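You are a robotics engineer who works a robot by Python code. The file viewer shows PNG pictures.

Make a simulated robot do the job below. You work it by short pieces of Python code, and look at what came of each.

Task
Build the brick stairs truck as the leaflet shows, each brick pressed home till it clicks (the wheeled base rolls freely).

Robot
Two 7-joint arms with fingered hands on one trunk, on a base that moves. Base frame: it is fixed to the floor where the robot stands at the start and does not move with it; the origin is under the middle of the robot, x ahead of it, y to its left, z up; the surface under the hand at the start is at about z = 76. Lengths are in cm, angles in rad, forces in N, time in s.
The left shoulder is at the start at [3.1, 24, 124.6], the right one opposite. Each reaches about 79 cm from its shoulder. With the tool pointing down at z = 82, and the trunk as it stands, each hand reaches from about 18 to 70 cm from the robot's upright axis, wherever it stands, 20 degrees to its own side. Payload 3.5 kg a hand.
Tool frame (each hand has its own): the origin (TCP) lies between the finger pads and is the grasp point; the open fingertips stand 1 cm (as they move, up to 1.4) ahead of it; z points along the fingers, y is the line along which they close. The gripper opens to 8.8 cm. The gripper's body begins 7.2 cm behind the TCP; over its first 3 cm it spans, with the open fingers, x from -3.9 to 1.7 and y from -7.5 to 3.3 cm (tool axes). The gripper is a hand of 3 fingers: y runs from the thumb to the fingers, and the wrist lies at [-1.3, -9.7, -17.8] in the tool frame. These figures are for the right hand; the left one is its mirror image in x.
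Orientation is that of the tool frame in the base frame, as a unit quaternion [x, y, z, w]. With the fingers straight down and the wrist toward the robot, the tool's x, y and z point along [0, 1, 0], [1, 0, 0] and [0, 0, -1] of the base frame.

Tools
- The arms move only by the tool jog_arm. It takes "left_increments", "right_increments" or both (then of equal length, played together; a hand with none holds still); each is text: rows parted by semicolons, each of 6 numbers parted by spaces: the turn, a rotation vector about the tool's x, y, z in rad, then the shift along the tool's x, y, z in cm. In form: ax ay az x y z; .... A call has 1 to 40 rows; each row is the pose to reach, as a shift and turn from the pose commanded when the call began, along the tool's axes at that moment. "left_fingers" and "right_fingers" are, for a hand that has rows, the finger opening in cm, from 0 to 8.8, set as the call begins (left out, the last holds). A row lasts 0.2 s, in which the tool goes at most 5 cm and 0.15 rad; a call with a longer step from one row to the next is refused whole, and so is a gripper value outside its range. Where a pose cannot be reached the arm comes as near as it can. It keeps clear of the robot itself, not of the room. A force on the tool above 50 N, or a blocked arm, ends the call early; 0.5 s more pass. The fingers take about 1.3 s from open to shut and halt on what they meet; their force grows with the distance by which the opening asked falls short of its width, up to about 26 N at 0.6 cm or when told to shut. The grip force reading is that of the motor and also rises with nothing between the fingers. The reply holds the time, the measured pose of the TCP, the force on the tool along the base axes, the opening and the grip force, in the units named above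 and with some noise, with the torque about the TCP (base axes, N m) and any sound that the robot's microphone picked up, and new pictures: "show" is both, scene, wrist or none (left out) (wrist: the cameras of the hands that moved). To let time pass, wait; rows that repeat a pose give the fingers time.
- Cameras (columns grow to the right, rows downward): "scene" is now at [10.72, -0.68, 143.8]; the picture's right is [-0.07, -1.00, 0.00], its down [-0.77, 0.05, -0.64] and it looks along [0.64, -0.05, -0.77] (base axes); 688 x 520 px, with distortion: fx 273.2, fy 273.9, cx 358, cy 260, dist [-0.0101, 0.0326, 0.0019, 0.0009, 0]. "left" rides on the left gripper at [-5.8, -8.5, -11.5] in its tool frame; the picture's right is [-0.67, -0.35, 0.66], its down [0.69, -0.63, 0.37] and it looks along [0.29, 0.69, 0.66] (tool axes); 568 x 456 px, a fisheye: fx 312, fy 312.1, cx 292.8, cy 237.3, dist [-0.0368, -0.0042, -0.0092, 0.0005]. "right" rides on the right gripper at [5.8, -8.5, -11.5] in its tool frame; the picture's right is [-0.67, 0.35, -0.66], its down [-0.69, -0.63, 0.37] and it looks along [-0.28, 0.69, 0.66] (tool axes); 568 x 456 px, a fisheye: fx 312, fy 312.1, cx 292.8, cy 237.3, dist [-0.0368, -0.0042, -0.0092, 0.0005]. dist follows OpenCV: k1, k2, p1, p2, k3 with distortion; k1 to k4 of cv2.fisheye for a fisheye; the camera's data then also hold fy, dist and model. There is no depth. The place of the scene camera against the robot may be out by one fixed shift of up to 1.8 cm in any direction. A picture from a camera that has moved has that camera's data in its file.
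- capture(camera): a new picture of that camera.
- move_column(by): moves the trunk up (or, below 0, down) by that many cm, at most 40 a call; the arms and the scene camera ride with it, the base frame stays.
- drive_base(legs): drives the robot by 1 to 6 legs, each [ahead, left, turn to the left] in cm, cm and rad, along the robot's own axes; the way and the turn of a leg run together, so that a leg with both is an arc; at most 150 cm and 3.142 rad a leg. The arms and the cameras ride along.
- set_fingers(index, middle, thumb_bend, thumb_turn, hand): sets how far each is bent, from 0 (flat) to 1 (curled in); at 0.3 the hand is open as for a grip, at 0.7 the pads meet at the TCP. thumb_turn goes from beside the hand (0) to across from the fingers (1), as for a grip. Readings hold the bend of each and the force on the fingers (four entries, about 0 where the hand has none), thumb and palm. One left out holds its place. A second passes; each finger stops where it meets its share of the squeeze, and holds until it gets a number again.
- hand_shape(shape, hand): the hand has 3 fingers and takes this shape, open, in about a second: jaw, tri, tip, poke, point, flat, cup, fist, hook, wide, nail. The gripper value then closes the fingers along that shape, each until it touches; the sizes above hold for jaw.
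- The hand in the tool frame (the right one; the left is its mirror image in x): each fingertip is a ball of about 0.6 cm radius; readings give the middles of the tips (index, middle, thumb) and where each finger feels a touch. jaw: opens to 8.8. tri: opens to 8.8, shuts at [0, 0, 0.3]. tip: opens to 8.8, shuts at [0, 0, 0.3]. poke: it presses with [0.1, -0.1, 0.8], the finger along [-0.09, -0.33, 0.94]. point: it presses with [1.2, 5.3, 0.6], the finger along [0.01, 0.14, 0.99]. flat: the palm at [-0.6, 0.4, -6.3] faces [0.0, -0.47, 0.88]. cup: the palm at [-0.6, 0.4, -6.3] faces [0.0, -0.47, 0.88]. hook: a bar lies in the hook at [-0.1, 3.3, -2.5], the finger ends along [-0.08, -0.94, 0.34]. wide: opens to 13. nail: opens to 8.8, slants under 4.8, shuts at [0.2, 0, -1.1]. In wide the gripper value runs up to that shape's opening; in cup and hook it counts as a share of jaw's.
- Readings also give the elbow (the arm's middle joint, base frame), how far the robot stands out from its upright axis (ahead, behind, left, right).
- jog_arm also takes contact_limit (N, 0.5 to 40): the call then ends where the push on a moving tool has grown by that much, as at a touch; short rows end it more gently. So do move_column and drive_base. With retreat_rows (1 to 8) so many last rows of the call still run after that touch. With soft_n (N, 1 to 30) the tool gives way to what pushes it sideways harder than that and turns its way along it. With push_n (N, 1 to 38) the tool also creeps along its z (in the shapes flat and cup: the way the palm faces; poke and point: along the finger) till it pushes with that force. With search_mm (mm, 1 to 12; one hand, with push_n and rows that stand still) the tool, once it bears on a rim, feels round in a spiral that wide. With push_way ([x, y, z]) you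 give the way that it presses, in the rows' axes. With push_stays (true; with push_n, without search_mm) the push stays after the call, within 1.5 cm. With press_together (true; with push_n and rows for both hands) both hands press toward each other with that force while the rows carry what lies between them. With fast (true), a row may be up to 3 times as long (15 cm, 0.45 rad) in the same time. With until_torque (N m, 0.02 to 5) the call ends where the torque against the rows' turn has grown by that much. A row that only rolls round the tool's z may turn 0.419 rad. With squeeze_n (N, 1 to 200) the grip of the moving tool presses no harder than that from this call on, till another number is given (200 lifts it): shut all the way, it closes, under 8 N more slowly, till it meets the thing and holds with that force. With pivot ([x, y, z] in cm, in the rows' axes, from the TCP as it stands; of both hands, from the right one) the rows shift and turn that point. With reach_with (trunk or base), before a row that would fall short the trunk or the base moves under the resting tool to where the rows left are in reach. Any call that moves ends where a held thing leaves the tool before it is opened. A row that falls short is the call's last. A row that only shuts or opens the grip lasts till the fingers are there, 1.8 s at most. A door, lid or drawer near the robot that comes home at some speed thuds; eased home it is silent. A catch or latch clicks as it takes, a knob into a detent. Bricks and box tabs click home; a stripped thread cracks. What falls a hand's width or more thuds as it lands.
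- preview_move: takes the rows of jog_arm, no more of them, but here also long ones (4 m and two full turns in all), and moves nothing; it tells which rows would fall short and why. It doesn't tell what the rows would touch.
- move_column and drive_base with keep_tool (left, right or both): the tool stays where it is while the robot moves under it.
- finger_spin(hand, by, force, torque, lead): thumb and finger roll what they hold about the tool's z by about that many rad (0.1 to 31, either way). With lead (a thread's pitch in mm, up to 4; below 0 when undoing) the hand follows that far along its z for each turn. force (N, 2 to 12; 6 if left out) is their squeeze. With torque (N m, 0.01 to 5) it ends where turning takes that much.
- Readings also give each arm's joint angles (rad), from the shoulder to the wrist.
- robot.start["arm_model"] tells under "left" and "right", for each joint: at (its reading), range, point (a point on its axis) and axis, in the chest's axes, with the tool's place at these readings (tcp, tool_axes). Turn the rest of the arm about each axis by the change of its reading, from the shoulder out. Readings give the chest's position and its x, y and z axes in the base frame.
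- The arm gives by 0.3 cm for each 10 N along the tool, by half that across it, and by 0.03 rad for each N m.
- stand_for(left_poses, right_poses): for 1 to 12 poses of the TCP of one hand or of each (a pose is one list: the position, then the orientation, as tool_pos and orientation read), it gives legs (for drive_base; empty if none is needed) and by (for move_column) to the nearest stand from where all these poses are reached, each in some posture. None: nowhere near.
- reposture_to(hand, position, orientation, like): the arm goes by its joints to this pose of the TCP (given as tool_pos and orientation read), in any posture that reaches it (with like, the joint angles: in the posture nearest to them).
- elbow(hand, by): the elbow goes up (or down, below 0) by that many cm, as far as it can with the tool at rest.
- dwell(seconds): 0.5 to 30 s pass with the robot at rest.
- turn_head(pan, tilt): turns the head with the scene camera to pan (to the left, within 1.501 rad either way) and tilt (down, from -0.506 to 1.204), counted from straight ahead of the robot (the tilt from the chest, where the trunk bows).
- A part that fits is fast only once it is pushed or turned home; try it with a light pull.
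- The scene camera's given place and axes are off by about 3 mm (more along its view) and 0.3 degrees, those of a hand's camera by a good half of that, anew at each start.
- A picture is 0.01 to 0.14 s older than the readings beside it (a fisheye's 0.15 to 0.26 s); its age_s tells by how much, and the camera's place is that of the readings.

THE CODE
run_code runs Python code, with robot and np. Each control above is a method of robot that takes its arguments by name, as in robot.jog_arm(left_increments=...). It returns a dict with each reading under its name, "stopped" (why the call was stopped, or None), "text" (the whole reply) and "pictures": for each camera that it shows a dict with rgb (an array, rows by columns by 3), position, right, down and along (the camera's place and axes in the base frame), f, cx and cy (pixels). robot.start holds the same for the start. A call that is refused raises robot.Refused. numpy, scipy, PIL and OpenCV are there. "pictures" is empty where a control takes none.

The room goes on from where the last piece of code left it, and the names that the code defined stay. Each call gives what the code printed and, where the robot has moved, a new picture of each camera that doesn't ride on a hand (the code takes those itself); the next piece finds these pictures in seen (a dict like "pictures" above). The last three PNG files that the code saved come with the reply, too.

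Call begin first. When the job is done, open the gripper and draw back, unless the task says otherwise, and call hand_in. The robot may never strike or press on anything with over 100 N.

Request:
begin()

```text
The code runs in /workdir/runs/start0.
time: 0.0
left_tool_pos: [39.07, 10.72, 101.98]
left_orientation: [0.707, 0.707, -0.001, -0.001]
left_ft_force: [-0.5, 0.0, -0.3]
left_moment: [-0.02, -0.02, -0.02]
left_width: 8.77
left_gripper_force: 0.1
left_shape: jaw
left_bend: [0.3, 0.3, 0.3, 0.97]
left_finger forces: [0.1, 0.0, 0.0, 0.0, 0.0, 0.0]
left_fingertips: [[-0.47, 4.94, 0.29], [0.94, 5.01, 0.36], [-0.03, -4.97, 0.12]]
left_joint angles: [0.347, -0.127, -0.304, 2.307, 0.801, -2.641, 1.311]
left_elbow: [13.34, 18.53, 96.75]
right_tool_pos: [36.54, -23.18, 100.35]
right_orientation: [0.707, 0.707, -0.001, 0.0]
right_ft_force: [-0.6, 0.0, -0.4]
right_moment: [0.0, -0.01, 0.01]
right_width: 8.75
right_gripper_force: 0.1
right_shape: jaw
right_bend: [0.3, 0.3, 0.3, 0.97]
right_finger forces: [0.1, 0.1, 0.0, 0.1, 0.0, 0.1]
right_fingertips: [[0.46, 4.88, 0.18], [-0.92, 4.95, 0.3], [-0.04, -5.0, 0.12]]
right_joint angles: [0.199, -0.056, 0.101, 2.477, 1.012, -2.581, 0.969]
right_elbow: [9.68, -22.27, 95.38]
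trunk travel left (down, up): [-32.2, 13.3]
robot x, y, heading: [0.18, 0.17, -0.001]
stands out: [45.5, 23.0, 30.5, 30.1]
chest position: [-1.36, -0.06, 124.56]
chest axes: [[0.9988, 0.0, -0.0499], [0.0, 1.0, 0.0003], [0.0499, -0.0003, 0.9988]]
head pan, tilt: [-0.068, 0.829]
at 0 s; pictures: scene
```

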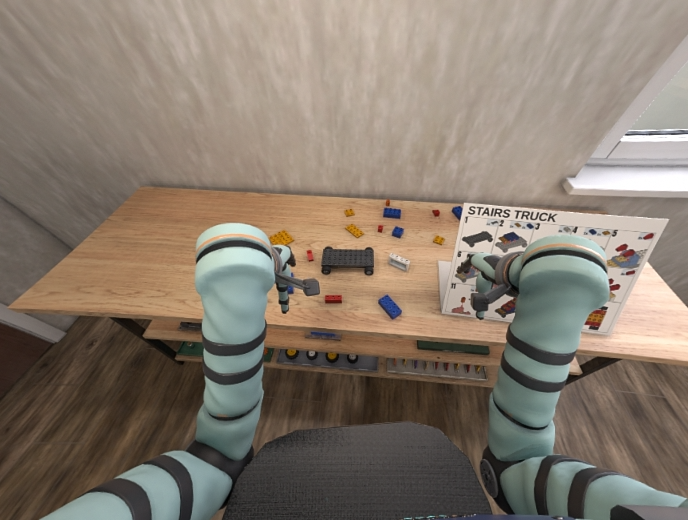

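```python
import numpy as np, cv2, json
from PIL import Image
print(robot.start.keys())
for k,v in robot.start.items():
    if k not in('pictures','text'): print(k, v)
for c in ['scene','left','right']:
    r=robot.capture(camera=c)
    p=r['pictures'][c]
    print({k:v for k,v in p.items() if k!='rgb'})
    Image.fromarray(p['rgb']).resize((p['rgb'].shape[1]*2,p['rgb'].shape[0]*2),Image.LANCZOS).save(f'{c}.png')
```

```text
dict_keys(['stopped', 'text', 'time', 'left_tool_pos', 'left_orientation', 'left_ft_force', 'left_moment', 'left_width', 'left_gripper_force', 'left_shape', 'left_bend', 'left_finger forces', 'left_fingertips', 'left_joint angles', 'left_elbow', 'right_tool_pos', 'right_orientation', 'right_ft_force', 'right_moment', 'right_width', 'right_gripper_force', 'right_shape', 'right_bend', 'right_finger forces', 'right_fingertips', 'right_joint angles', 'right_elbow', 'trunk travel left (down, up)', 'robot x, y, heading', 'stands out', 'chest position', 'chest axes', 'head pan, tilt', 'pictures', 'arm_model'])
stopped None
time 0.0
left_tool_pos [39.07, 10.72, 101.98]
left_orientation [0.707, 0.707, -0.001, -0.001]
left_ft_force [-0.5, 0.0, -0.3]
left_moment [-0.02, -0.02, -0.02]
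left_width 8.77
left_gripper_force 0.1
left_shape jaw
left_bend [0.3, 0.3, 0.3, 0.97]
left_finger forces [0.1, 0.0, 0.0, 0.0, 0.0, 0.0]
left_fingertips [[-0.47, 4.94, 0.29], [0.94, 5.01, 0.36], [-0.03, -4.97, 0.12]]
left_joint angles [0.347, -0.127, -0.304, 2.307, 0.801, -2.641, 1.311]
left_elbow [13.34, 18.53, 96.75]
right_tool_pos [36.54, -23.18, 100.35]
right_orientation [0.707, 0.707, -0.001, 0.0]
right_ft_force [-0.6, 0.0, -0.4]
right_moment [0.0, -0.01, 0.01]
right_width 8.75
right_gripper_force 0.1
right_shape jaw
right_bend [0.3, 0.3, 0.3, 0.97]
right_finger forces [0.1, 0.1, 0.0, 0.1, 0.0, 0.1]
right_fingertips [[0.46, 4.88, 0.18], [-0.92, 4.95, 0.3], [-0.04, -5.0, 0.12]]
right_joint angles [0.199, -0.056, 0.101, 2.477, 1.012, -2.581, 0.969]
right_elbow [9.68, -22.27, 95.38]
trunk travel left (down, up) [-32.2, 13.3]
robot x, y, heading [0.18, 0.17, -0.001]
stands out [45.5, 23.0, 30.5, 30.1]
chest position [-1.36, -0.06, 124.56]
chest axes [[0.9988, 0.0, -0.0499], [0.0, 1.0, 0.0003], [0.0499, -0.0003, 0.9988]]
head pan, tilt [-0.068, 0.829]
arm_model {'left': {'at': [0.34802, -0.12706, -0.30456, 2.30663, 0.80041, -2.63981, 1.31127], 'range': [[-1.15192, 2.96706], [-0.40143, 2.56563], [-2.56563, 2.56563], [0.03491, 2.51327], [-2.86234, 2.86234], [-2.86234, 2.86234], [-3.00197, 3.00197]], 'point': [[3.82, 17.34, 0.11], [4.5, 24.05, 0.22], [7.32, 22.75, -8.27], [16.36, 18.61, -27.08], [22.56, 15.77, -20.33], [30.79, 12.0, -3.13], [34.32, 12.0, -7.35]], 'axis': [[0.0004, -0.9554, -0.2952], [0.9396, -0.1007, 0.3272], [-0.3118, 0.1432, 0.9393], [-0.4167, -0.9091, 0.0003], [-0.4238, 0.1939, -0.8848], [-0.963, -0.2221, -0.1528], [-0.6412, 0.0002, 0.7674]], 'slides': [False, False, False, False, False, False, False], 'tcp': [41.36, 10.73, -20.4], 'tool_axes': [[0.0001,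 1.0, -0.0001], [0.9987, -0.0001, 0.0502], [0.0502, -0.0002, -0.9987]]}, 'right': {'at': [0.19879, -0.05568, 0.10036, 2.47627, 1.01299, -2.58117, 0.96848], 'range': [[-1.15192, 2.96706], [-0.40143, 2.56563], [-2.56563, 2.56563], [0.03491, 2.51327], [-2.86234, 2.86234], [-2.86234, 2.86234], [-3.00197, 3.00197]], 'point': [[3.82, -17.26, 0.12], [4.22, -23.99, 0.16], [5.9, -23.44, -8.7], [12.66, -22.28, -28.84], [19.43, -22.94, -22.07], [28.37, -24.37, -4.87], [31.89, -24.37, -9.09]], 'axis': [[-0.0004, -0.9552, 0.2959], [-0.9801, -0.0584, -0.1899], [0.1864, 0.0607, -0.9806], [-0.0298, -0.9973, -0.0674], [0.4595, -0.0736, 0.8851], [0.8683, -0.4906, 0.0735], [0.6409, -0.0003, -0.7677]], 'slides': [False, False, False, False, False, False, False], 'tcp': [38.93, -23.11, -22.14], 'tool_axes': [[0.0, 1.0, -0.0004], [0.9988, 0.0, 0.0498], [0.0498, -0.0004, -0.9988]]}}
{'position': array([ 10.72,  -0.68, 143.8 ]), 'right': array([-0.0687, -0.9976,  0.0031]), 'down': array([-0.7687,  0.051 , -0.6375]), 'along': array([ 0.6359, -0.0462, -0.7704]), 'f': 273.2, 'cx': 358.0, 'cy': 260.0, 'fy': 273.9, 'dist': array([-0.0101,  0.0326,  0.0019,  0.0009,  0.    ]), 'model': 'radial', 'age_s': 0.037}
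{'position': array([ 30.5 ,   4.73, 113.55]), 'right': array([-0.3478, -0.6689, -0.657 ]), 'down': array([-0.6302,  0.6856, -0.3644]), 'along': array([ 0.6942,  0.2873, -0.66  ]), 'f': 312.0, 'cx': 292.8, 'cy': 237.3, 'fy': 312.1, 'dist': array([-0.0368, -0.0042, -0.0092,  0.0005]), 'model': 'fisheye', 'age_s': 0.23}
{'position': array([ 28.03, -17.29, 111.97]), 'right': array([ 0.3503, -0.6703,  0.6543]), 'down': array([-0.629 , -0.6859, -0.3659]), 'along': array([ 0.694 , -0.2833, -0.6619]), 'f': 312.0, 'cx': 292.8, 'cy': 237.3, 'fy': 312.1, 'dist': array([-0.0368, -0.0042, -0.0092,  0.0005]), 'model': 'fisheye', 'age_s': 0.245}
at 0 s; pictures: scene.png, left.png, right.png
```

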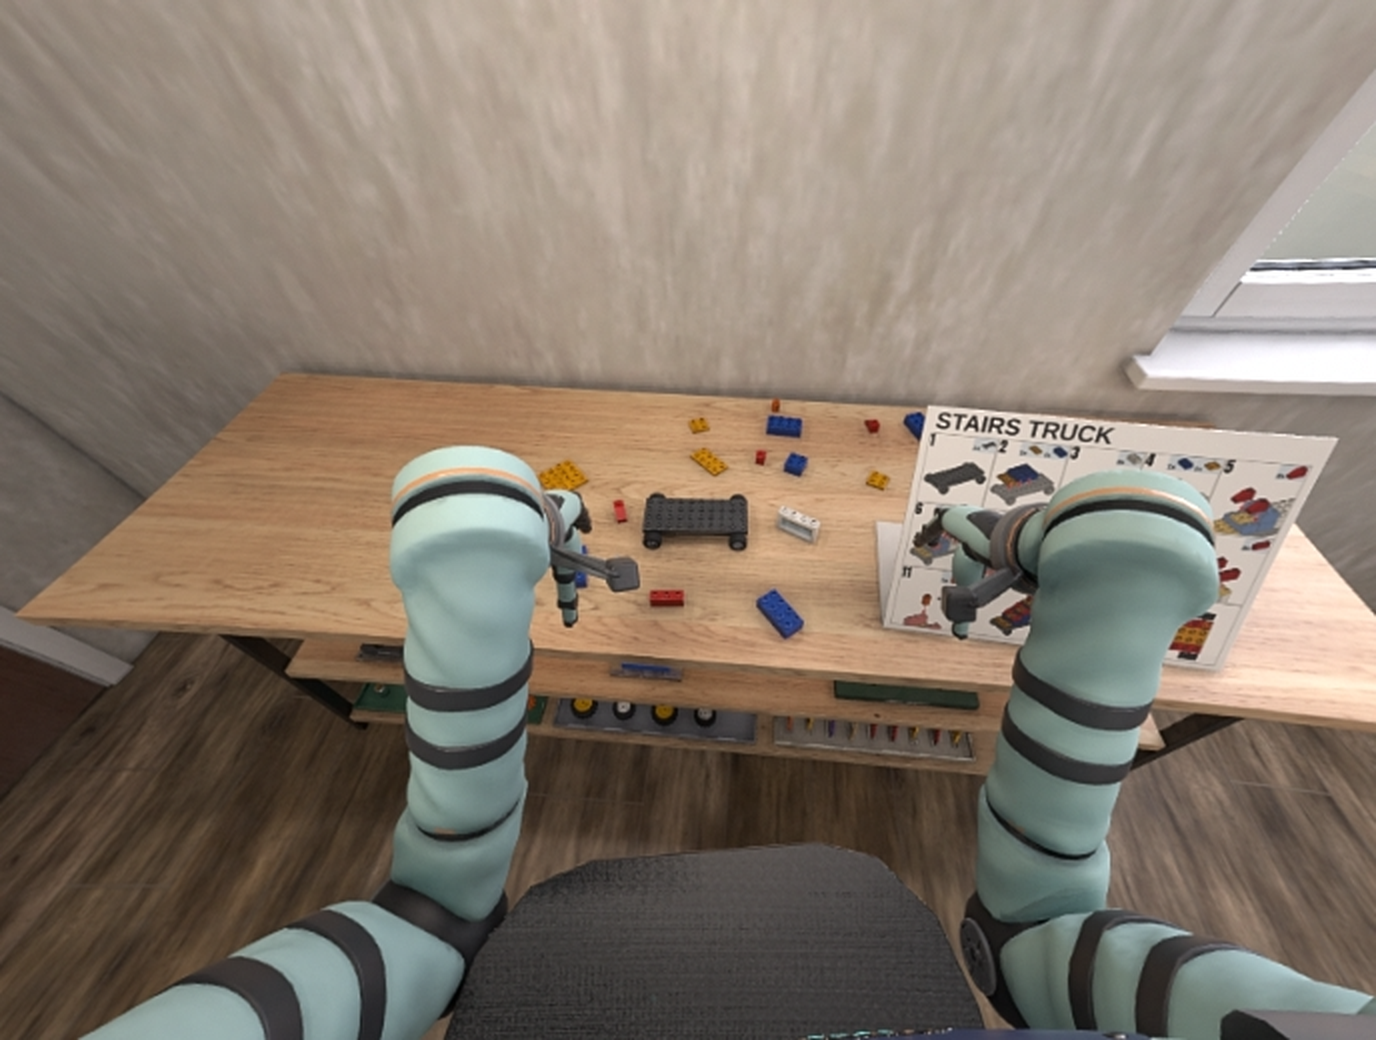

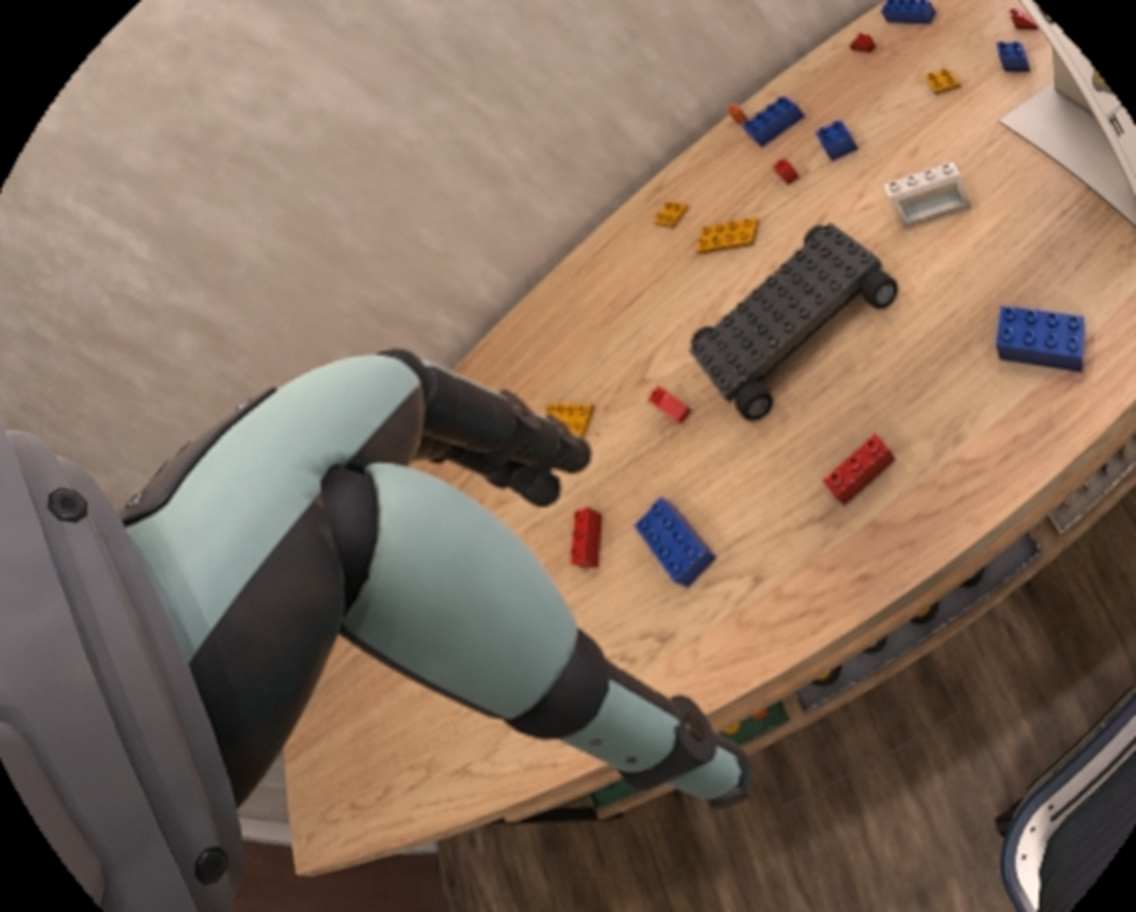

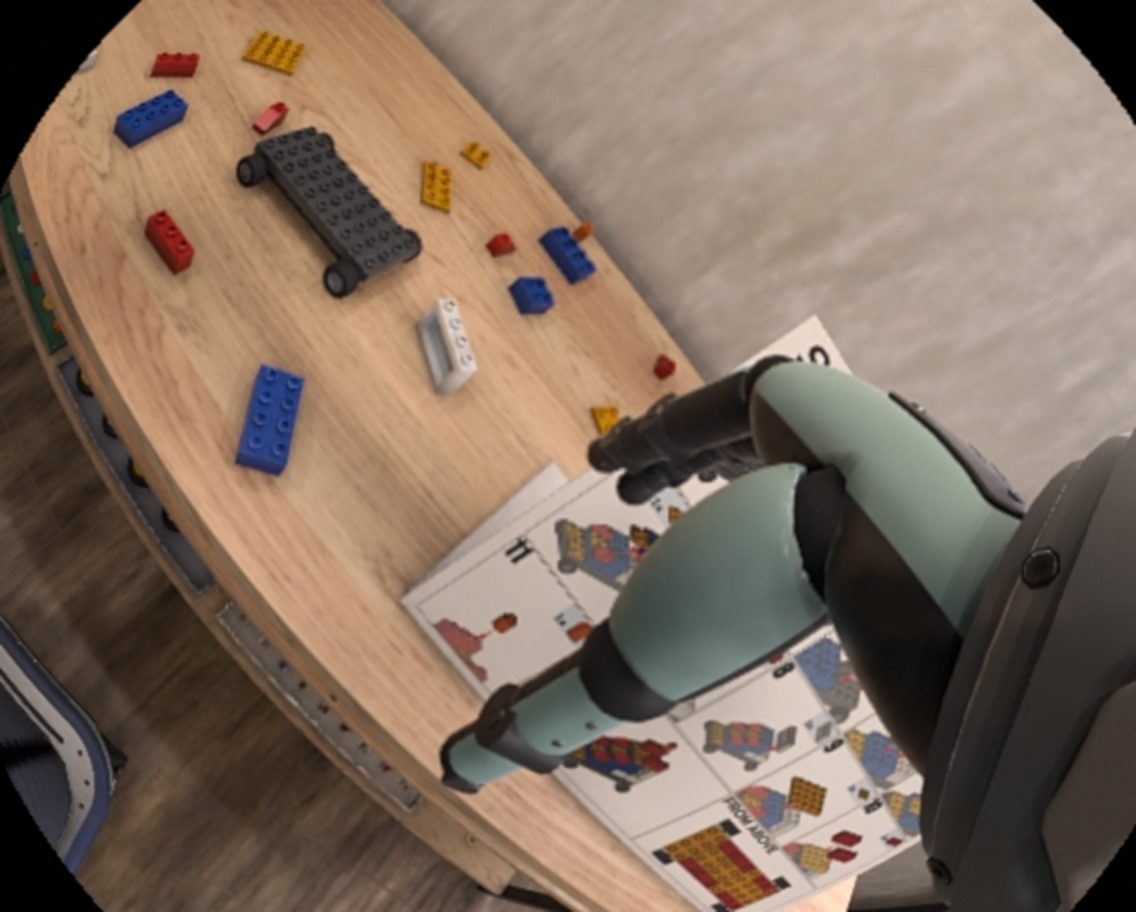

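```python
import os
lib = r'''
import numpy as np, cv2, pickle
from PIL import Image
from scipy.spatial.transform import Rotation as Rot, Slerp
np.set_printoptions(precision=3, suppress=True, linewidth=160)
S={'last':robot.start}
PICS={}
def upd(r):
    if 'left_tool_pos' in r: S['last']=r
    return r
def Kof(p): return np.array([[p['f'],0,p['cx']],[0,p['fy'],p['cy']],[0,0,1.]])
def Rof(p):
    R=np.stack([p['right'],p['down'],p['along']],1)
    u,s,vt=np.linalg.svd(R); return u@vt
def proj(p,X):
    X=np.atleast_2d(np.asarray(X,float))
    c=(X-p['position'])@Rof(p)
    if p['model']=='fisheye':
        r=np.hypot(c[:,0],c[:,1]); th=np.arctan2(r,c[:,2]); k=p['dist']
        td=th*(1+k[0]*th**2+k[1]*th**4+k[2]*th**6+k[3]*th**8)
        s=td/np.maximum(r,1e-9)
        return np.stack([p['f']*c[:,0]*s+p['cx'],p['fy']*c[:,1]*s+p['cy']],1)
    x=c[:,0]/c[:,2]; y=c[:,1]/c[:,2]; k1,k2,p1,p2,k3=p['dist']; r2=x*x+y*y
    d=1+k1*r2+k2*r2**2+k3*r2**3
    xd=x*d+2*p1*x*y+p2*(r2+2*x*x); yd=y*d+p1*(r2+2*y*y)+2*p2*x*y
    return np.stack([p['f']*xd+p['cx'],p['fy']*yd+p['cy']],1)
def ray(p,uv):
    uv=np.atleast_2d(np.asarray(uv,float))
    if p['model']=='fisheye':
        x=(uv[:,0]-p['cx'])/p['f']; y=(uv[:,1]-p['cy'])/p['fy']; td=np.hypot(x,y); th=td.copy(); k=p['dist']
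        for i in range(20): th=td/(1+k[0]*th**2+k[1]*th**4+k[2]*th**6+k[3]*th**8)
        s=np.sin(th)/np.maximum(td,1e-9); d=np.stack([x*s,y*s,np.cos(th)],1)
    else:
        q=cv2.undistortPoints(uv.reshape(-1,1,2),Kof(p),np.asarray(p['dist'],float)).reshape(-1,2)
        d=np.c_[q,np.ones(len(q))]; d/=np.linalg.norm(d,axis=1)[:,None]
    return d@Rof(p).T
def onz(p,uv,z):
    d=ray(p,uv); t=(z-p['position'][2])/d[:,2]
    return p['position']+d*t[:,None]
def tri(obs):
    A=np.zeros((3,3)); b=np.zeros(3)
    for p,uv in obs:
        d=ray(p,uv)[0]; M=np.eye(3)-np.outer(d,d); A+=M; b+=M@p['position']
    X=np.linalg.solve(A,b)
    return X,[np.round(proj(p,X)[0]-uv,1) for p,uv in obs]
def cap(c,name=None,n=1):
    r=upd(robot.capture(camera=c)); p=dict(r['pictures'][c])
    if n>1:
        acc=p['rgb'].astype(np.float32)
        for i in range(n-1): acc+=robot.capture(camera=c)['pictures'][c]['rgb']
        p['rgb']=np.clip(acc/n+.5,0,255).astype(np.uint8)
    if c!='scene' and c+'_tool_pos' in r:
        p['tp']=np.array(r[c+'_tool_pos']); p['tq']=np.array(r[c+'_orientation'])
    p['cam']=c
    if name: PICS[name]=p
    return p
def save(img,name,s=1):
    if isinstance(img,dict): img=img['rgb']
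    im=Image.fromarray(img)
    if s!=1: im=im.resize((int(im.width*s),int(im.height*s)),Image.LANCZOS)
    im.save(name+'.png')
def crop(p,x0,y0,x1,y1,name,s=4):
    save(np.ascontiguousarray(p['rgb'][y0:y1,x0:x1]),name,s)
def warp(p,O,U,V,w,h,ppc):
    # picture of a plane: pixel (i,j) -> O+U*i/ppc+V*j/ppc
    W,H=int(w*ppc),int(h*ppc)
    i,j=np.meshgrid(np.arange(W),np.arange(H))
    X=np.asarray(O,float)+i.reshape(-1,1)/ppc*np.asarray(U,float)+j.reshape(-1,1)/ppc*np.asarray(V,float)
    uv=proj(p,X).astype(np.float32).reshape(H,W,2)
    return cv2.remap(p['rgb'],uv[...,0],uv[...,1],cv2.INTER_CUBIC)
def top(p,cx,cy,hw,z,ppc,grid=1,hh=None):
    # top view: up = +x, left = +y
    hh=hh or hw
    im=warp(p,[cx+hh,cy+hw,z],[0,-1,0],[-1,0,0],2*hw,2*hh,ppc).copy()
    if grid:
        for y in np.arange(np.ceil((cy-hw)/grid)*grid,cy+hw,grid):
            i=int(round((cy+hw-y)*ppc)); cv2.line(im,(i,0),(i,8),(0,0,0),1); cv2.putText(im,'%g'%y,(i-8,20),0,0.4,(0,0,0),1,cv2.LINE_AA)
        for x in np.arange(np.ceil((cx-hh)/grid)*grid,cx+hh,grid):
            j=int(round((cx+hh-x)*ppc)); cv2.line(im,(0,j),(8,j),(0,0,0),1); cv2.putText(im,'%g'%x,(10,j+4),0,0.4,(0,0,0),1,cv2.LINE_AA)
    return im
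def pin(p,target,up,fov_cm,N=900):
    # pinhole view toward a point
    t=np.asarray(target,float); a=t-p['position']; a/=np.linalg.norm(a)
    r=np.cross(a,up); r/=np.linalg.norm(r); d=np.cross(a,r)
    return warp(p,t-r*fov_cm/2-d*fov_cm/2,r,d,fov_cm,fov_cm,N/fov_cm)
def pose(h):
    r=S['last']; return np.array(r[h+'_tool_pos'],float),Rot.from_quat(r[h+'_orientation'])
def brief(r=None,hs=('left','right')):
    r=r or S['last']
    for h in hs:
        print(h,'pos',r[h+'_tool_pos'],'q',r[h+'_orientation'],'F',r[h+'_ft_force'],'M',r[h+'_moment'],'w',r[h+'_width'],'g',r[h+'_gripper_force'])
    print('t',r['time'],'stopped',r['stopped'])
RD=Rot.from_matrix(np.array([[0,1,0],[1,0,0],[0,0,-1.]]).T)
def down(yaw_deg): return Rot.from_euler('z',yaw_deg,degrees=True)*RD
'''
open('lib1.py','w').write(lib); exec(lib)
ps=cap('scene','s0'); pl=cap('left','l0'); pr=cap('right','r0')
r=robot.capture(camera='left'); print(r.keys()); print(r['text'])
print(onz(ps,[[348,255],[442,313],[612,333],[10,306],[141,187],[440,261],[480,203]],76))
print(tri([(ps,(464,203)),(pr,(408,158))]))
print(tri([(ps,(442,313)),(pr,(201,300))]))
print(tri([(ps,(326,270)),(pr,(124,86)),(pl,(377,202))]))
save(np.vstack([top(ps,58,-5,45,76,12,5,20),top(pl,58,-5,45,76,12,5,20),top(pr,58,-5,45,76,12,5,20)]),'top')
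```

```text
dict_keys(['stopped', 'text', 'taken', 'pictures'])
taken
[[ 69.01   -1.627  76.   ]
 [ 46.138 -26.719  76.   ]
 [ 37.869 -69.1    76.   ]
 [ 57.164  89.876  76.   ]
 [111.301  81.189  76.   ]
 [ 64.54  -31.026  76.   ]
 [ 92.338 -54.233  76.   ]]
(array([ 60.911, -29.378, 102.261]), [array([-1.1,  0.2]), array([1.8, 1.4])])
(array([ 42.224, -24.052,  83.006]), [array([0.4, 0.9]), array([ 0.9, -2. ])])
(array([60.693,  5.538, 78.11 ]), [array([-0.7,  2.6]), array([ 2.4, -1.1]), array([-1.3, -2.4])])
at 0 s; pictures: top.png
```

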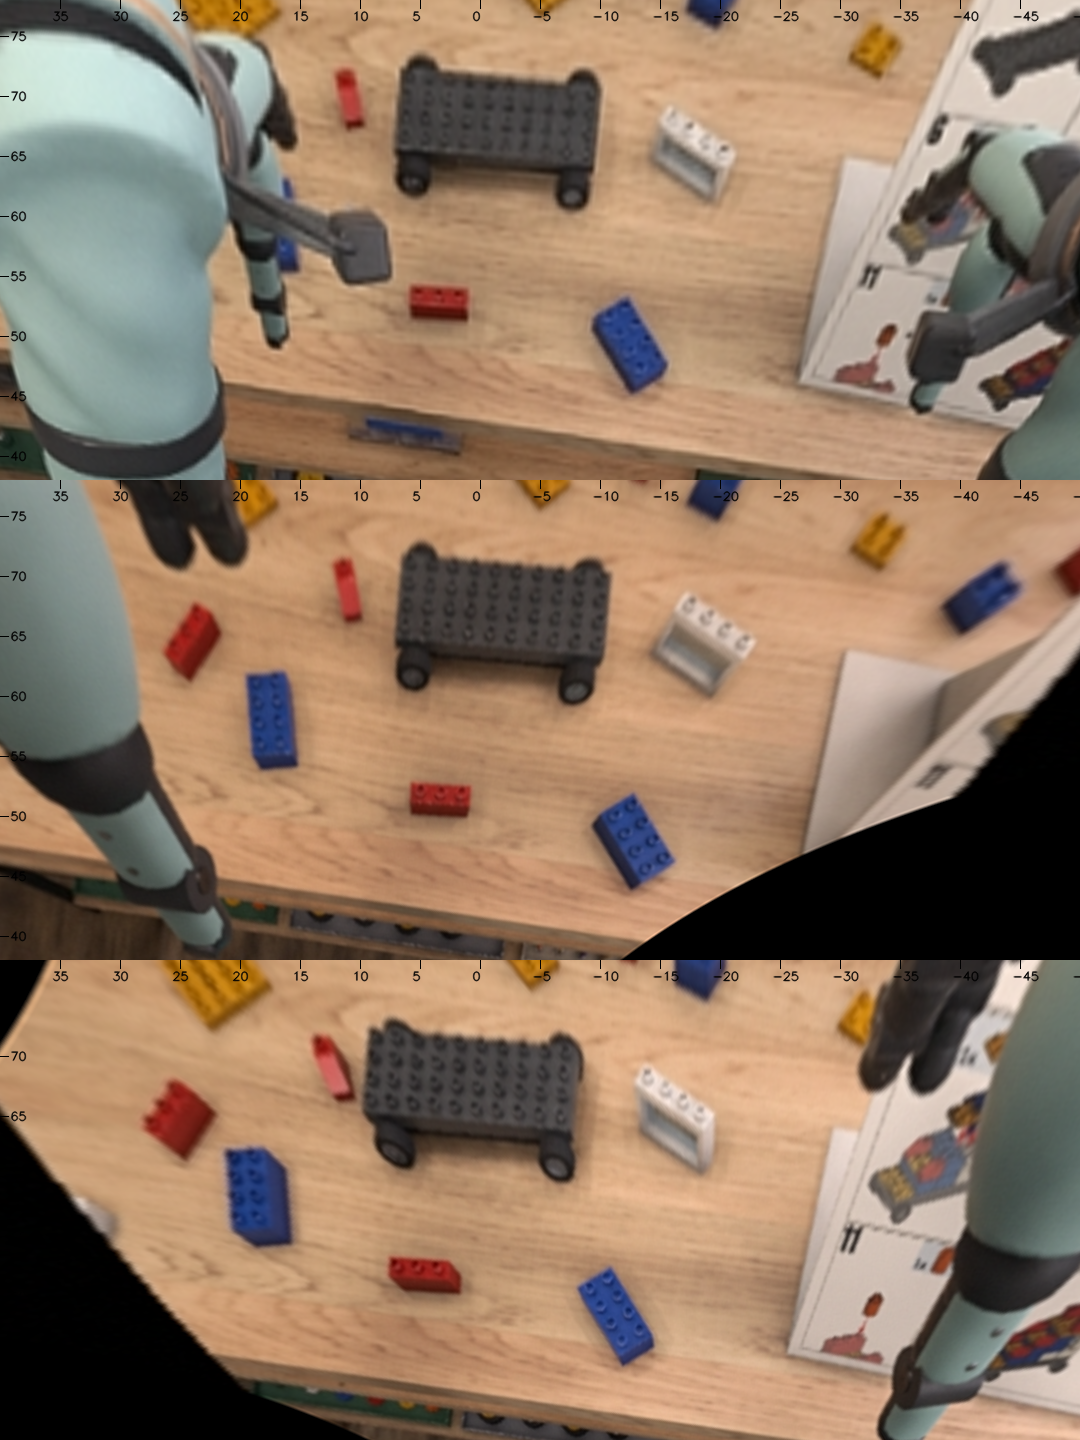

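```python
lib2 = r'''
def cap(c,name=None,n=1):
    r=robot.capture(camera=c); p=dict(r['pictures'][c])
    if n>1:
        acc=p['rgb'].astype(np.float32)
        for i in range(n-1): acc+=robot.capture(camera=c)['pictures'][c]['rgb']
        p['rgb']=np.clip(acc/n+.5,0,255).astype(np.uint8)
    if c!='scene':
        p['tp'],p['tR']=pose(c); p['tips']=np.array(S['last'][c+'_fingertips'])
    p['cam']=c
    if name: PICS[name]=p
    return p
def interp(P0,R0,wps,step=4.0,astep=0.13):
    out=[]; P,R=P0,R0
    for P1,R1 in wps:
        P1=np.asarray(P1,float); R1=R if R1 is None else R1
        dv=(R.inv()*R1).as_rotvec()
        n=max(1,int(np.ceil(max(np.linalg.norm(P1-P)/step,np.linalg.norm(dv)/astep))))
        for i in range(1,n+1):
            out.append((P+(P1-P)*i/n,R*Rot.from_rotvec(dv*i/n)))
        P,R=P1,R1
    return out
def rowtxt(P0,R0,ps):
    return '; '.join(' '.join('%.4f'%v for v in np.r_[(R0.inv()*R).as_rotvec(),R0.inv().apply(P-P0)]) for P,R in ps)
def go(h,wps,step=4.0,astep=0.13,fingers=None,hold=1,quiet=False,**kw):
    if isinstance(wps,tuple): wps=[wps]
    P0,R0=pose(h)
    ps=interp(P0,R0,wps,step,astep); ps+= [ps[-1]]*hold
    r=None
    while ps:
        P0,R0=pose(h)
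        chunk,ps=ps[:38],ps[38:]
        a={h+'_increments':rowtxt(P0,R0,chunk)}
        if fingers is not None: a[h+'_fingers']=fingers
        r=upd(robot.jog_arm(**a,**kw))
        if r['stopped']: break
    P,R=pose(h); Pt,Rt=chunk[-1]
    if not quiet or r['stopped']:
        print(h,'at',P,'err',np.round(P-Pt,2),'ang %.3f'%(R.inv()*Rt).magnitude(),'F',r[h+'_ft_force'],'w',r[h+'_width'],'g',r[h+'_gripper_force'],'stop:',r['stopped'])
    return r
def prev(h,wps):
    if isinstance(wps,tuple): wps=[wps]
    P0,R0=pose(h)
    r=robot.preview_move(**{h+'_increments':rowtxt(P0,R0,[(np.asarray(P,float),R) for P,R in wps])})
    return r['text']
CAMT={'right':np.array([5.8,-8.5,-11.5]),'left':np.array([-5.8,-8.5,-11.5])}
'''
open('lib2.py','w').write(lib2); exec(lib2)
BL=np.array([46,-26.7,76.3]); LU=np.array([-0.19,-0.98,0]); LU/=np.linalg.norm(LU)
LV=np.array([15,-2.7,25.9]); LV-=LU*(LV@LU); LV/=np.linalg.norm(LV); LN=np.cross(LU,LV); print(LN)
R=down(0)
T=BL+LU*12+LV*22
C=T+LN*26
P=C-R.apply(CAMT['right']); print(P,(P-BL)@LN)
print(prev('right',(P,R)))
r=go('right',(P,R),fingers=0.5)
print(r['text'])
p=cap('right','lf0',3); save(p,'a',2)
save(warp(p,BL+LV*32-LU*1,LU,-LV,46,34,28),'b')
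```

```text
[-0.846  0.164  0.507]
[ 41.17  -42.139  96.946] 12.024594419628146
every row is in reach
right fingertips at the last pose, as now bent (base frame): [[46.0, -41.6, 96.9], [46.1, -43.0, 96.8], [36.1, -42.1, 97.0]]
right at [ 41.04 -41.95  97.24] err [-0.13  0.19  0.29] ang 0.000 F [-0.1, -0.8, 0.2] w 0.46 g 0.0 stop: None
time: 2.5
left_tool_pos: [38.99, 10.61, 102.05]
left_orientation: [0.707, 0.707, 0.0, -0.001]
left_ft_force: [-1.3, 0.0, 0.0]
left_moment: [-0.04, -0.02, 0.0]
left_width: 8.77
left_gripper_force: 0.1
left_shape: jaw
left_bend: [0.3, 0.3, 0.3, 0.97]
left_finger forces: [0.1, 0.1, 0.0, 0.1, 0.0, 0.1]
left_fingertips: [[-0.47, 4.94, 0.29], [0.94, 5.01, 0.36], [-0.03, -4.97, 0.12]]
left_joint angles: [0.347, -0.127, -0.304, 2.306, 0.801, -2.641, 1.311]
left_elbow: [13.63, 18.35, 96.87]
right_tool_pos: [41.04, -41.95, 97.24]
right_orientation: [0.707, 0.707, 0.0, 0.0]
right_ft_force: [-0.1, -0.8, 0.2]
right_moment: [0.05, 0.02, 0.01]
right_width: 0.46
right_gripper_force: 0.0
right_shape: jaw
right_bend: [0.68, 0.67, 0.68, 1.0]
right_finger forces: [0.0, 0.1, 0.0, 0.0, 0.1, 0.0]
right_fingertips: [[0.47, 0.85, 0.37], [-0.92, 0.96, 0.3], [0.01, -1.02, 0.29]]
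right_joint angles: [0.155, 0.433, 0.471, 2.049, 1.246, -2.037, 0.543]
right_elbow: [8.4, -37.74, 98.11]
right joints allow a turn about the tool's z of: [3.142, -4.712]
trunk travel left (down, up): [-32.2, 13.3]
robot x, y, heading: [0.18, 0.17, -0.001]
stands out: [45.5, 23.0, 30.4, 49.1]
chest position: [-1.37, -0.23, 124.73]
chest axes: [[0.9988, 0.0001, -0.0498], [0.0, 1.0, 0.001], [0.0498, -0.001, 0.9988]]
head pan, tilt: [-0.068, 0.829]
at 2 s; pictures: scene, a.png, b.png
```

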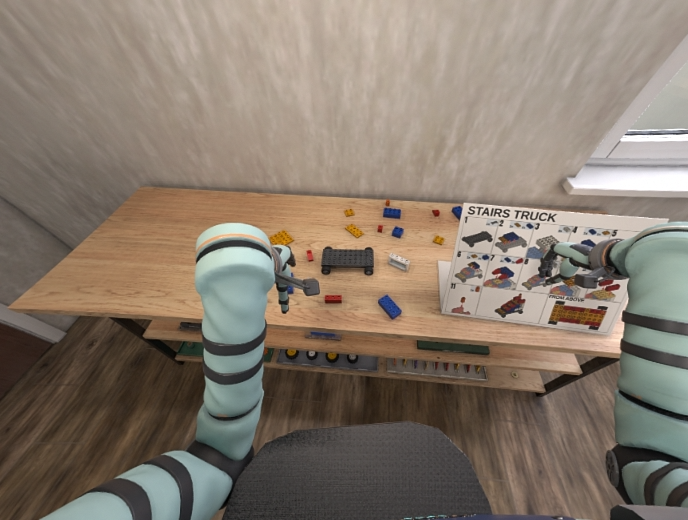

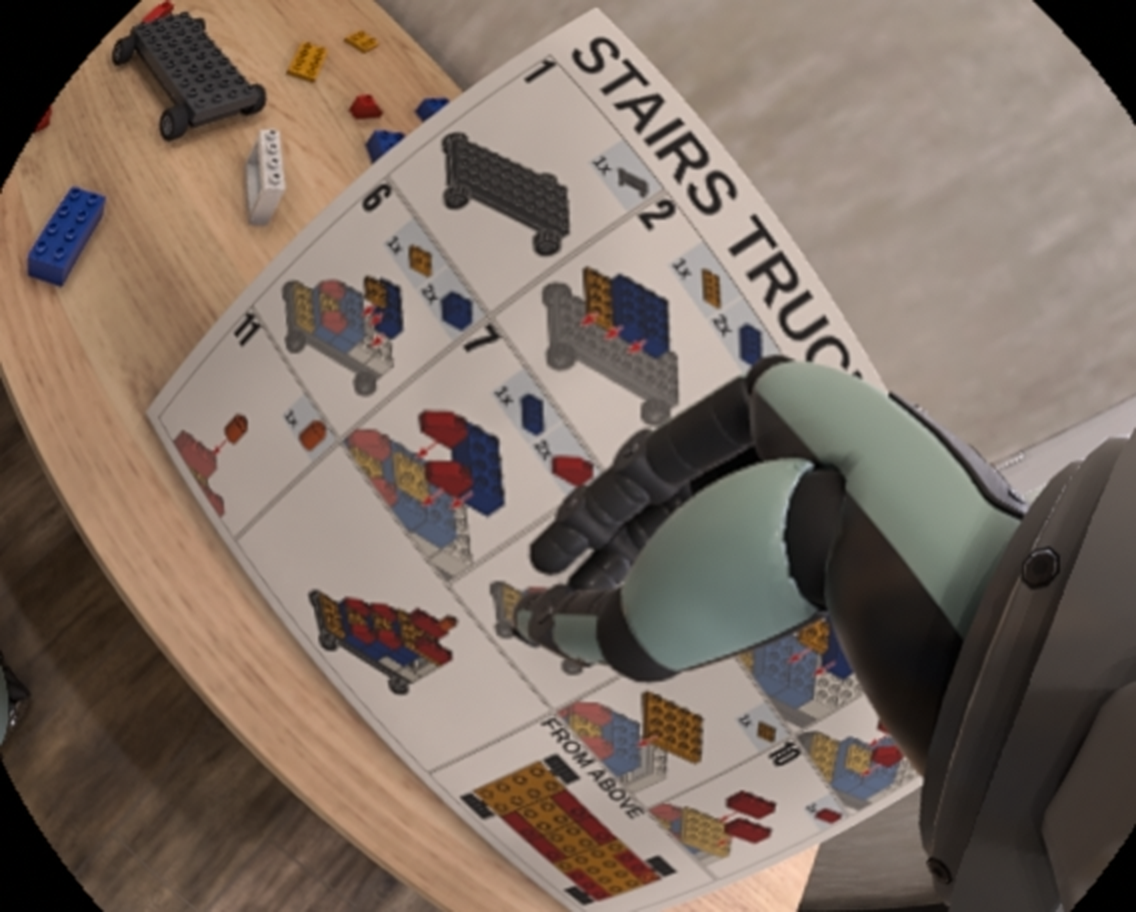

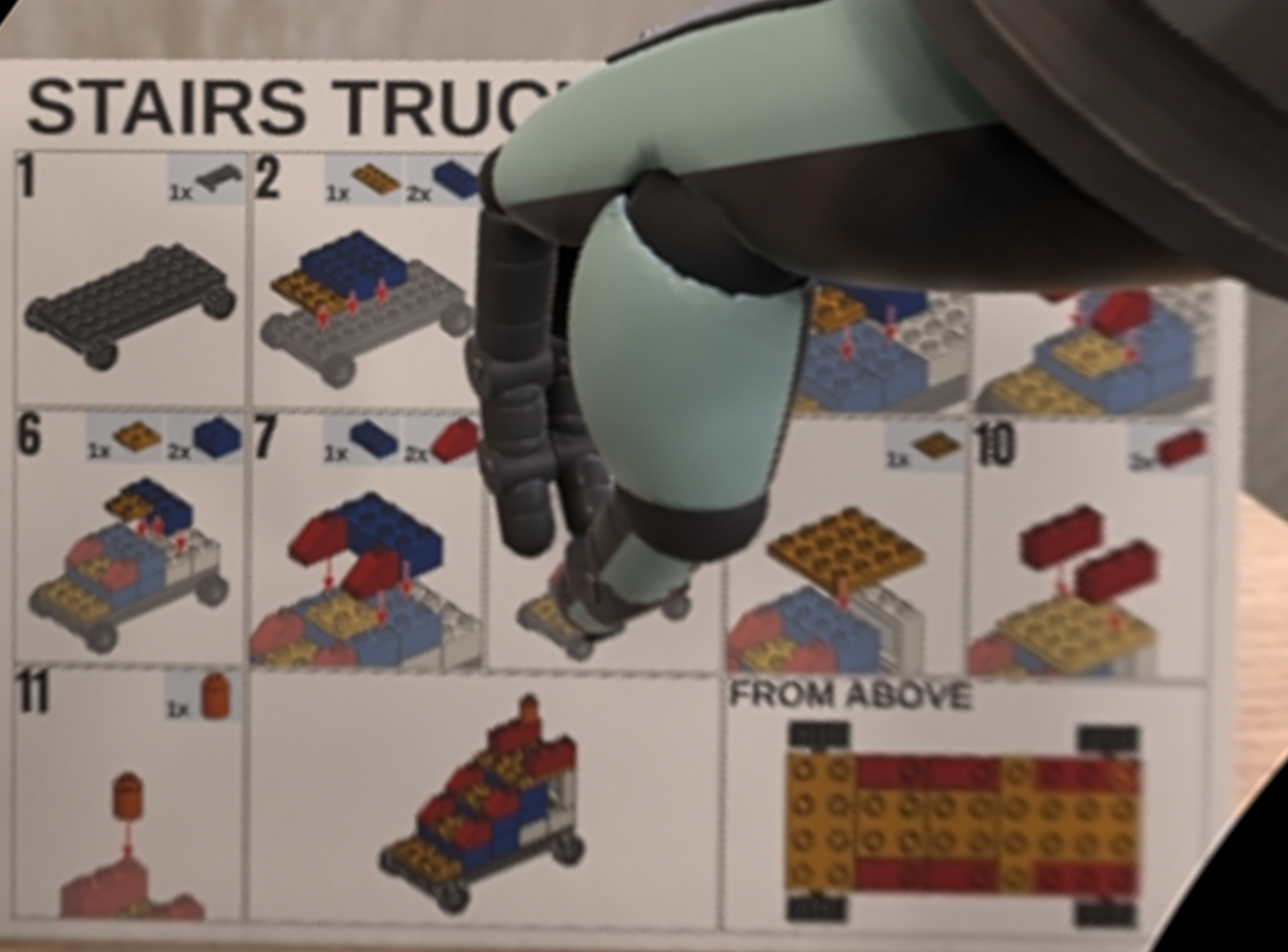

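```python
CAMR={'right':np.stack([[-0.67,0.35,-0.66],[-0.69,-0.63,0.37],[-0.28,0.69,0.66]],1),'left':np.stack([[-0.67,-0.35,0.66],[0.69,-0.63,0.37],[0.29,0.69,0.66]],1)}
def vcam(h,P,R):
    p=dict(PICS['r0' if h=='right' else 'l0']); M=R.as_matrix()@CAMR[h]
    p.update(position=np.asarray(P)+R.apply(CAMT[h]),right=M[:,0],down=M[:,1],along=M[:,2]); return p
hp=np.array([[0,0,1],[2,5,-4],[-2.4,5,-4],[2,6,-7],[-2.4,6,-7],[2,3.5,-10],[-4,3.5,-10],[-4,2,-17],[0,-5,-4]])
for yaw in [0,-10,-20]:
  for tilt in [0,10,20]:
    R=Rot.from_euler('z',yaw,degrees=True)*Rot.from_euler('y',tilt,degrees=True)*RD
    v=vcam('right',[0,0,0],R)
    print(yaw,tilt,proj(v,v['position']-LN*10)[0].round(),((v['position']-R.apply(hp))@LN).max().round(1))
```

```text
0 0 [316. 164.] 16.6
0 10 [357. 130.] 16.4
0 20 [399.  99.] 16.2
-10 0 [286. 128.] 15.6
-10 10 [328.  93.] 15.4
-10 20 [370.  60.] 15.2
-20 0 [253.  96.] 14.8
-20 10 [294.  60.] 14.6
-20 20 [336.  26.] 14.4
at 2 s; pictures: none, as the robot has not moved
```

```python
r=upd(robot.hand_shape(shape='fist',hand='right')); print(r['right_fingertips'])
RL=Rot.from_euler('z',-15,degrees=True)*Rot.from_euler('y',10,degrees=True)*RD
hpf=np.array([[x,y,z] for x in(-2.4,2.3) for y,z in((3.5,-1),(3.5,-10.9),(-4.4,-1))]+[[-4,3.5,-10],[-4,2,-17]])
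def lpose(u,v,px=(235,130),d=17.5):
    vc=vcam('right',[0,0,0],RL); dr=ray(vc,px)[0]
    T=BL+LU*u+LV*v; C=T-dr*(d/(-dr@LN)); P=C-RL.apply(CAMT['right'])
    return P,((P+RL.apply(hpf)-BL)@LN).min()
US=[3.7,12.1,20.6,29.2,38]
for u in US: print(lpose(u,22),lpose(u,12.7),lpose(u,3.5,(130,230)))
print(prev('right',[(lpose(u,22)[0],RL) for u in US]))
```

```text
[[0.52, -0.48, -4.81], [-0.77, -0.71, -4.29], [1.73, 1.83, -1.68]]
(array([ 48.572, -38.145,  95.887]), np.float64(2.8185910447265146)) (array([ 43.942, -37.248,  87.872]), np.float64(2.8185910447265186)) (array([ 44.597, -38.712,  89.438]), np.float64(2.818591044726511))
(array([ 46.973, -46.392,  95.887]), np.float64(2.8185910447265208)) (array([ 42.343, -45.494,  87.872]), np.float64(2.8185910447265257)) (array([ 42.998, -46.958,  89.438]), np.float64(2.8185910447265172))
(array([ 45.356, -54.736,  95.887]), np.float64(2.8185910447265172)) (array([ 40.726, -53.839,  87.872]), np.float64(2.8185910447265217)) (array([ 41.381, -55.303,  89.438]), np.float64(2.818591044726519))
(array([ 43.719, -63.179,  95.887]), np.float64(2.8185910447265163)) (array([ 39.089, -62.282,  87.872]), np.float64(2.8185910447265208)) (array([ 39.744, -63.745,  89.438]), np.float64(2.818591044726519))
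(array([ 42.044, -71.818,  95.887]), np.float64(2.818591044726519)) (array([ 37.414, -70.921,  87.872]), np.float64(2.818591044726523)) (array([ 38.069, -72.385,  89.438]), np.float64(2.8185910447265217))
every row is in reach
right fingertips at the last pose, as now bent (base frame): [[42.5, -71.6, 100.6], [41.9, -72.8, 100.1], [44.5, -70.9, 97.1]]
at 4 s; pictures: scene
```

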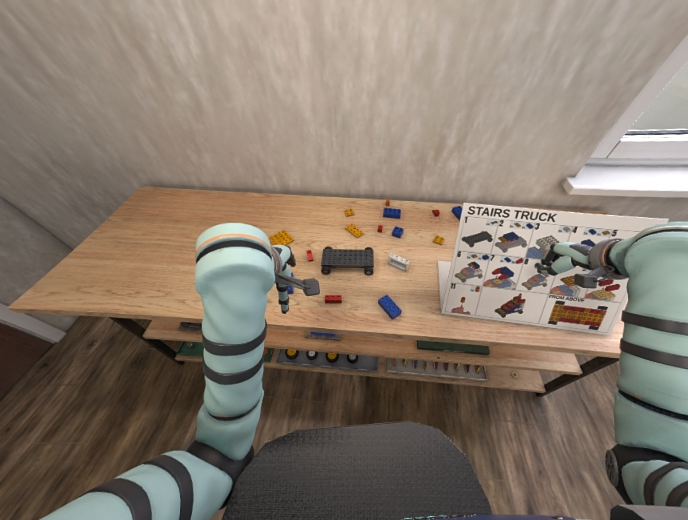

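```python
import time
t0=time.time()
ims=[]
for i,u in enumerate(US):
    P,c=lpose(u,22,d=19)
    r=go('right',(P,RL),step=3,hold=2)
    if r['stopped']: break
    upd(robot.dwell(seconds=0.5))
    p=cap('right','lt%d'%i,4)
    ims.append(warp(p,BL+LU*(u-5.5)+LV*27.5,LU,-LV,11,11,64))
save(np.hstack(ims[:2]),'a'); save(np.hstack(ims[2:4]),'b'); save(np.hstack([ims[4],cv2.resize(p['rgb'],(877,704))]),'c')
print(time.time()-t0)
```

```text
right at [ 47.25 -38.04  96.89] err [-0.27 -0.03 -0.15] ang 0.005 F [0.6, 1.1, 0.4] w 8.07 g 0.0 stop: None
right at [ 46.16 -46.45  97.1 ] err [ 0.24 -0.19  0.06] ang 0.003 F [-0.1, 0.2, -0.3] w 8.07 g 0.1 stop: None
right at [ 44.32 -54.56  97.16] err [0.02 0.04 0.12] ang 0.003 F [0.7, 0.8, -0.2] w 8.07 g 0.1 stop: None
right at [ 42.71 -62.86  97.1 ] err [0.05 0.19 0.06] ang 0.003 F [-0.2, 0.4, -0.5] w 8.07 g 0.1 stop: None
right at [ 40.94 -71.78  96.7 ] err [-0.05 -0.1  -0.34] ang 0.004 F [0.2, 0.2, 0.4] w 8.07 g 0.0 stop: None
45.750136613845825
at 12 s; pictures: scene, a.png, b.png, c.png
```

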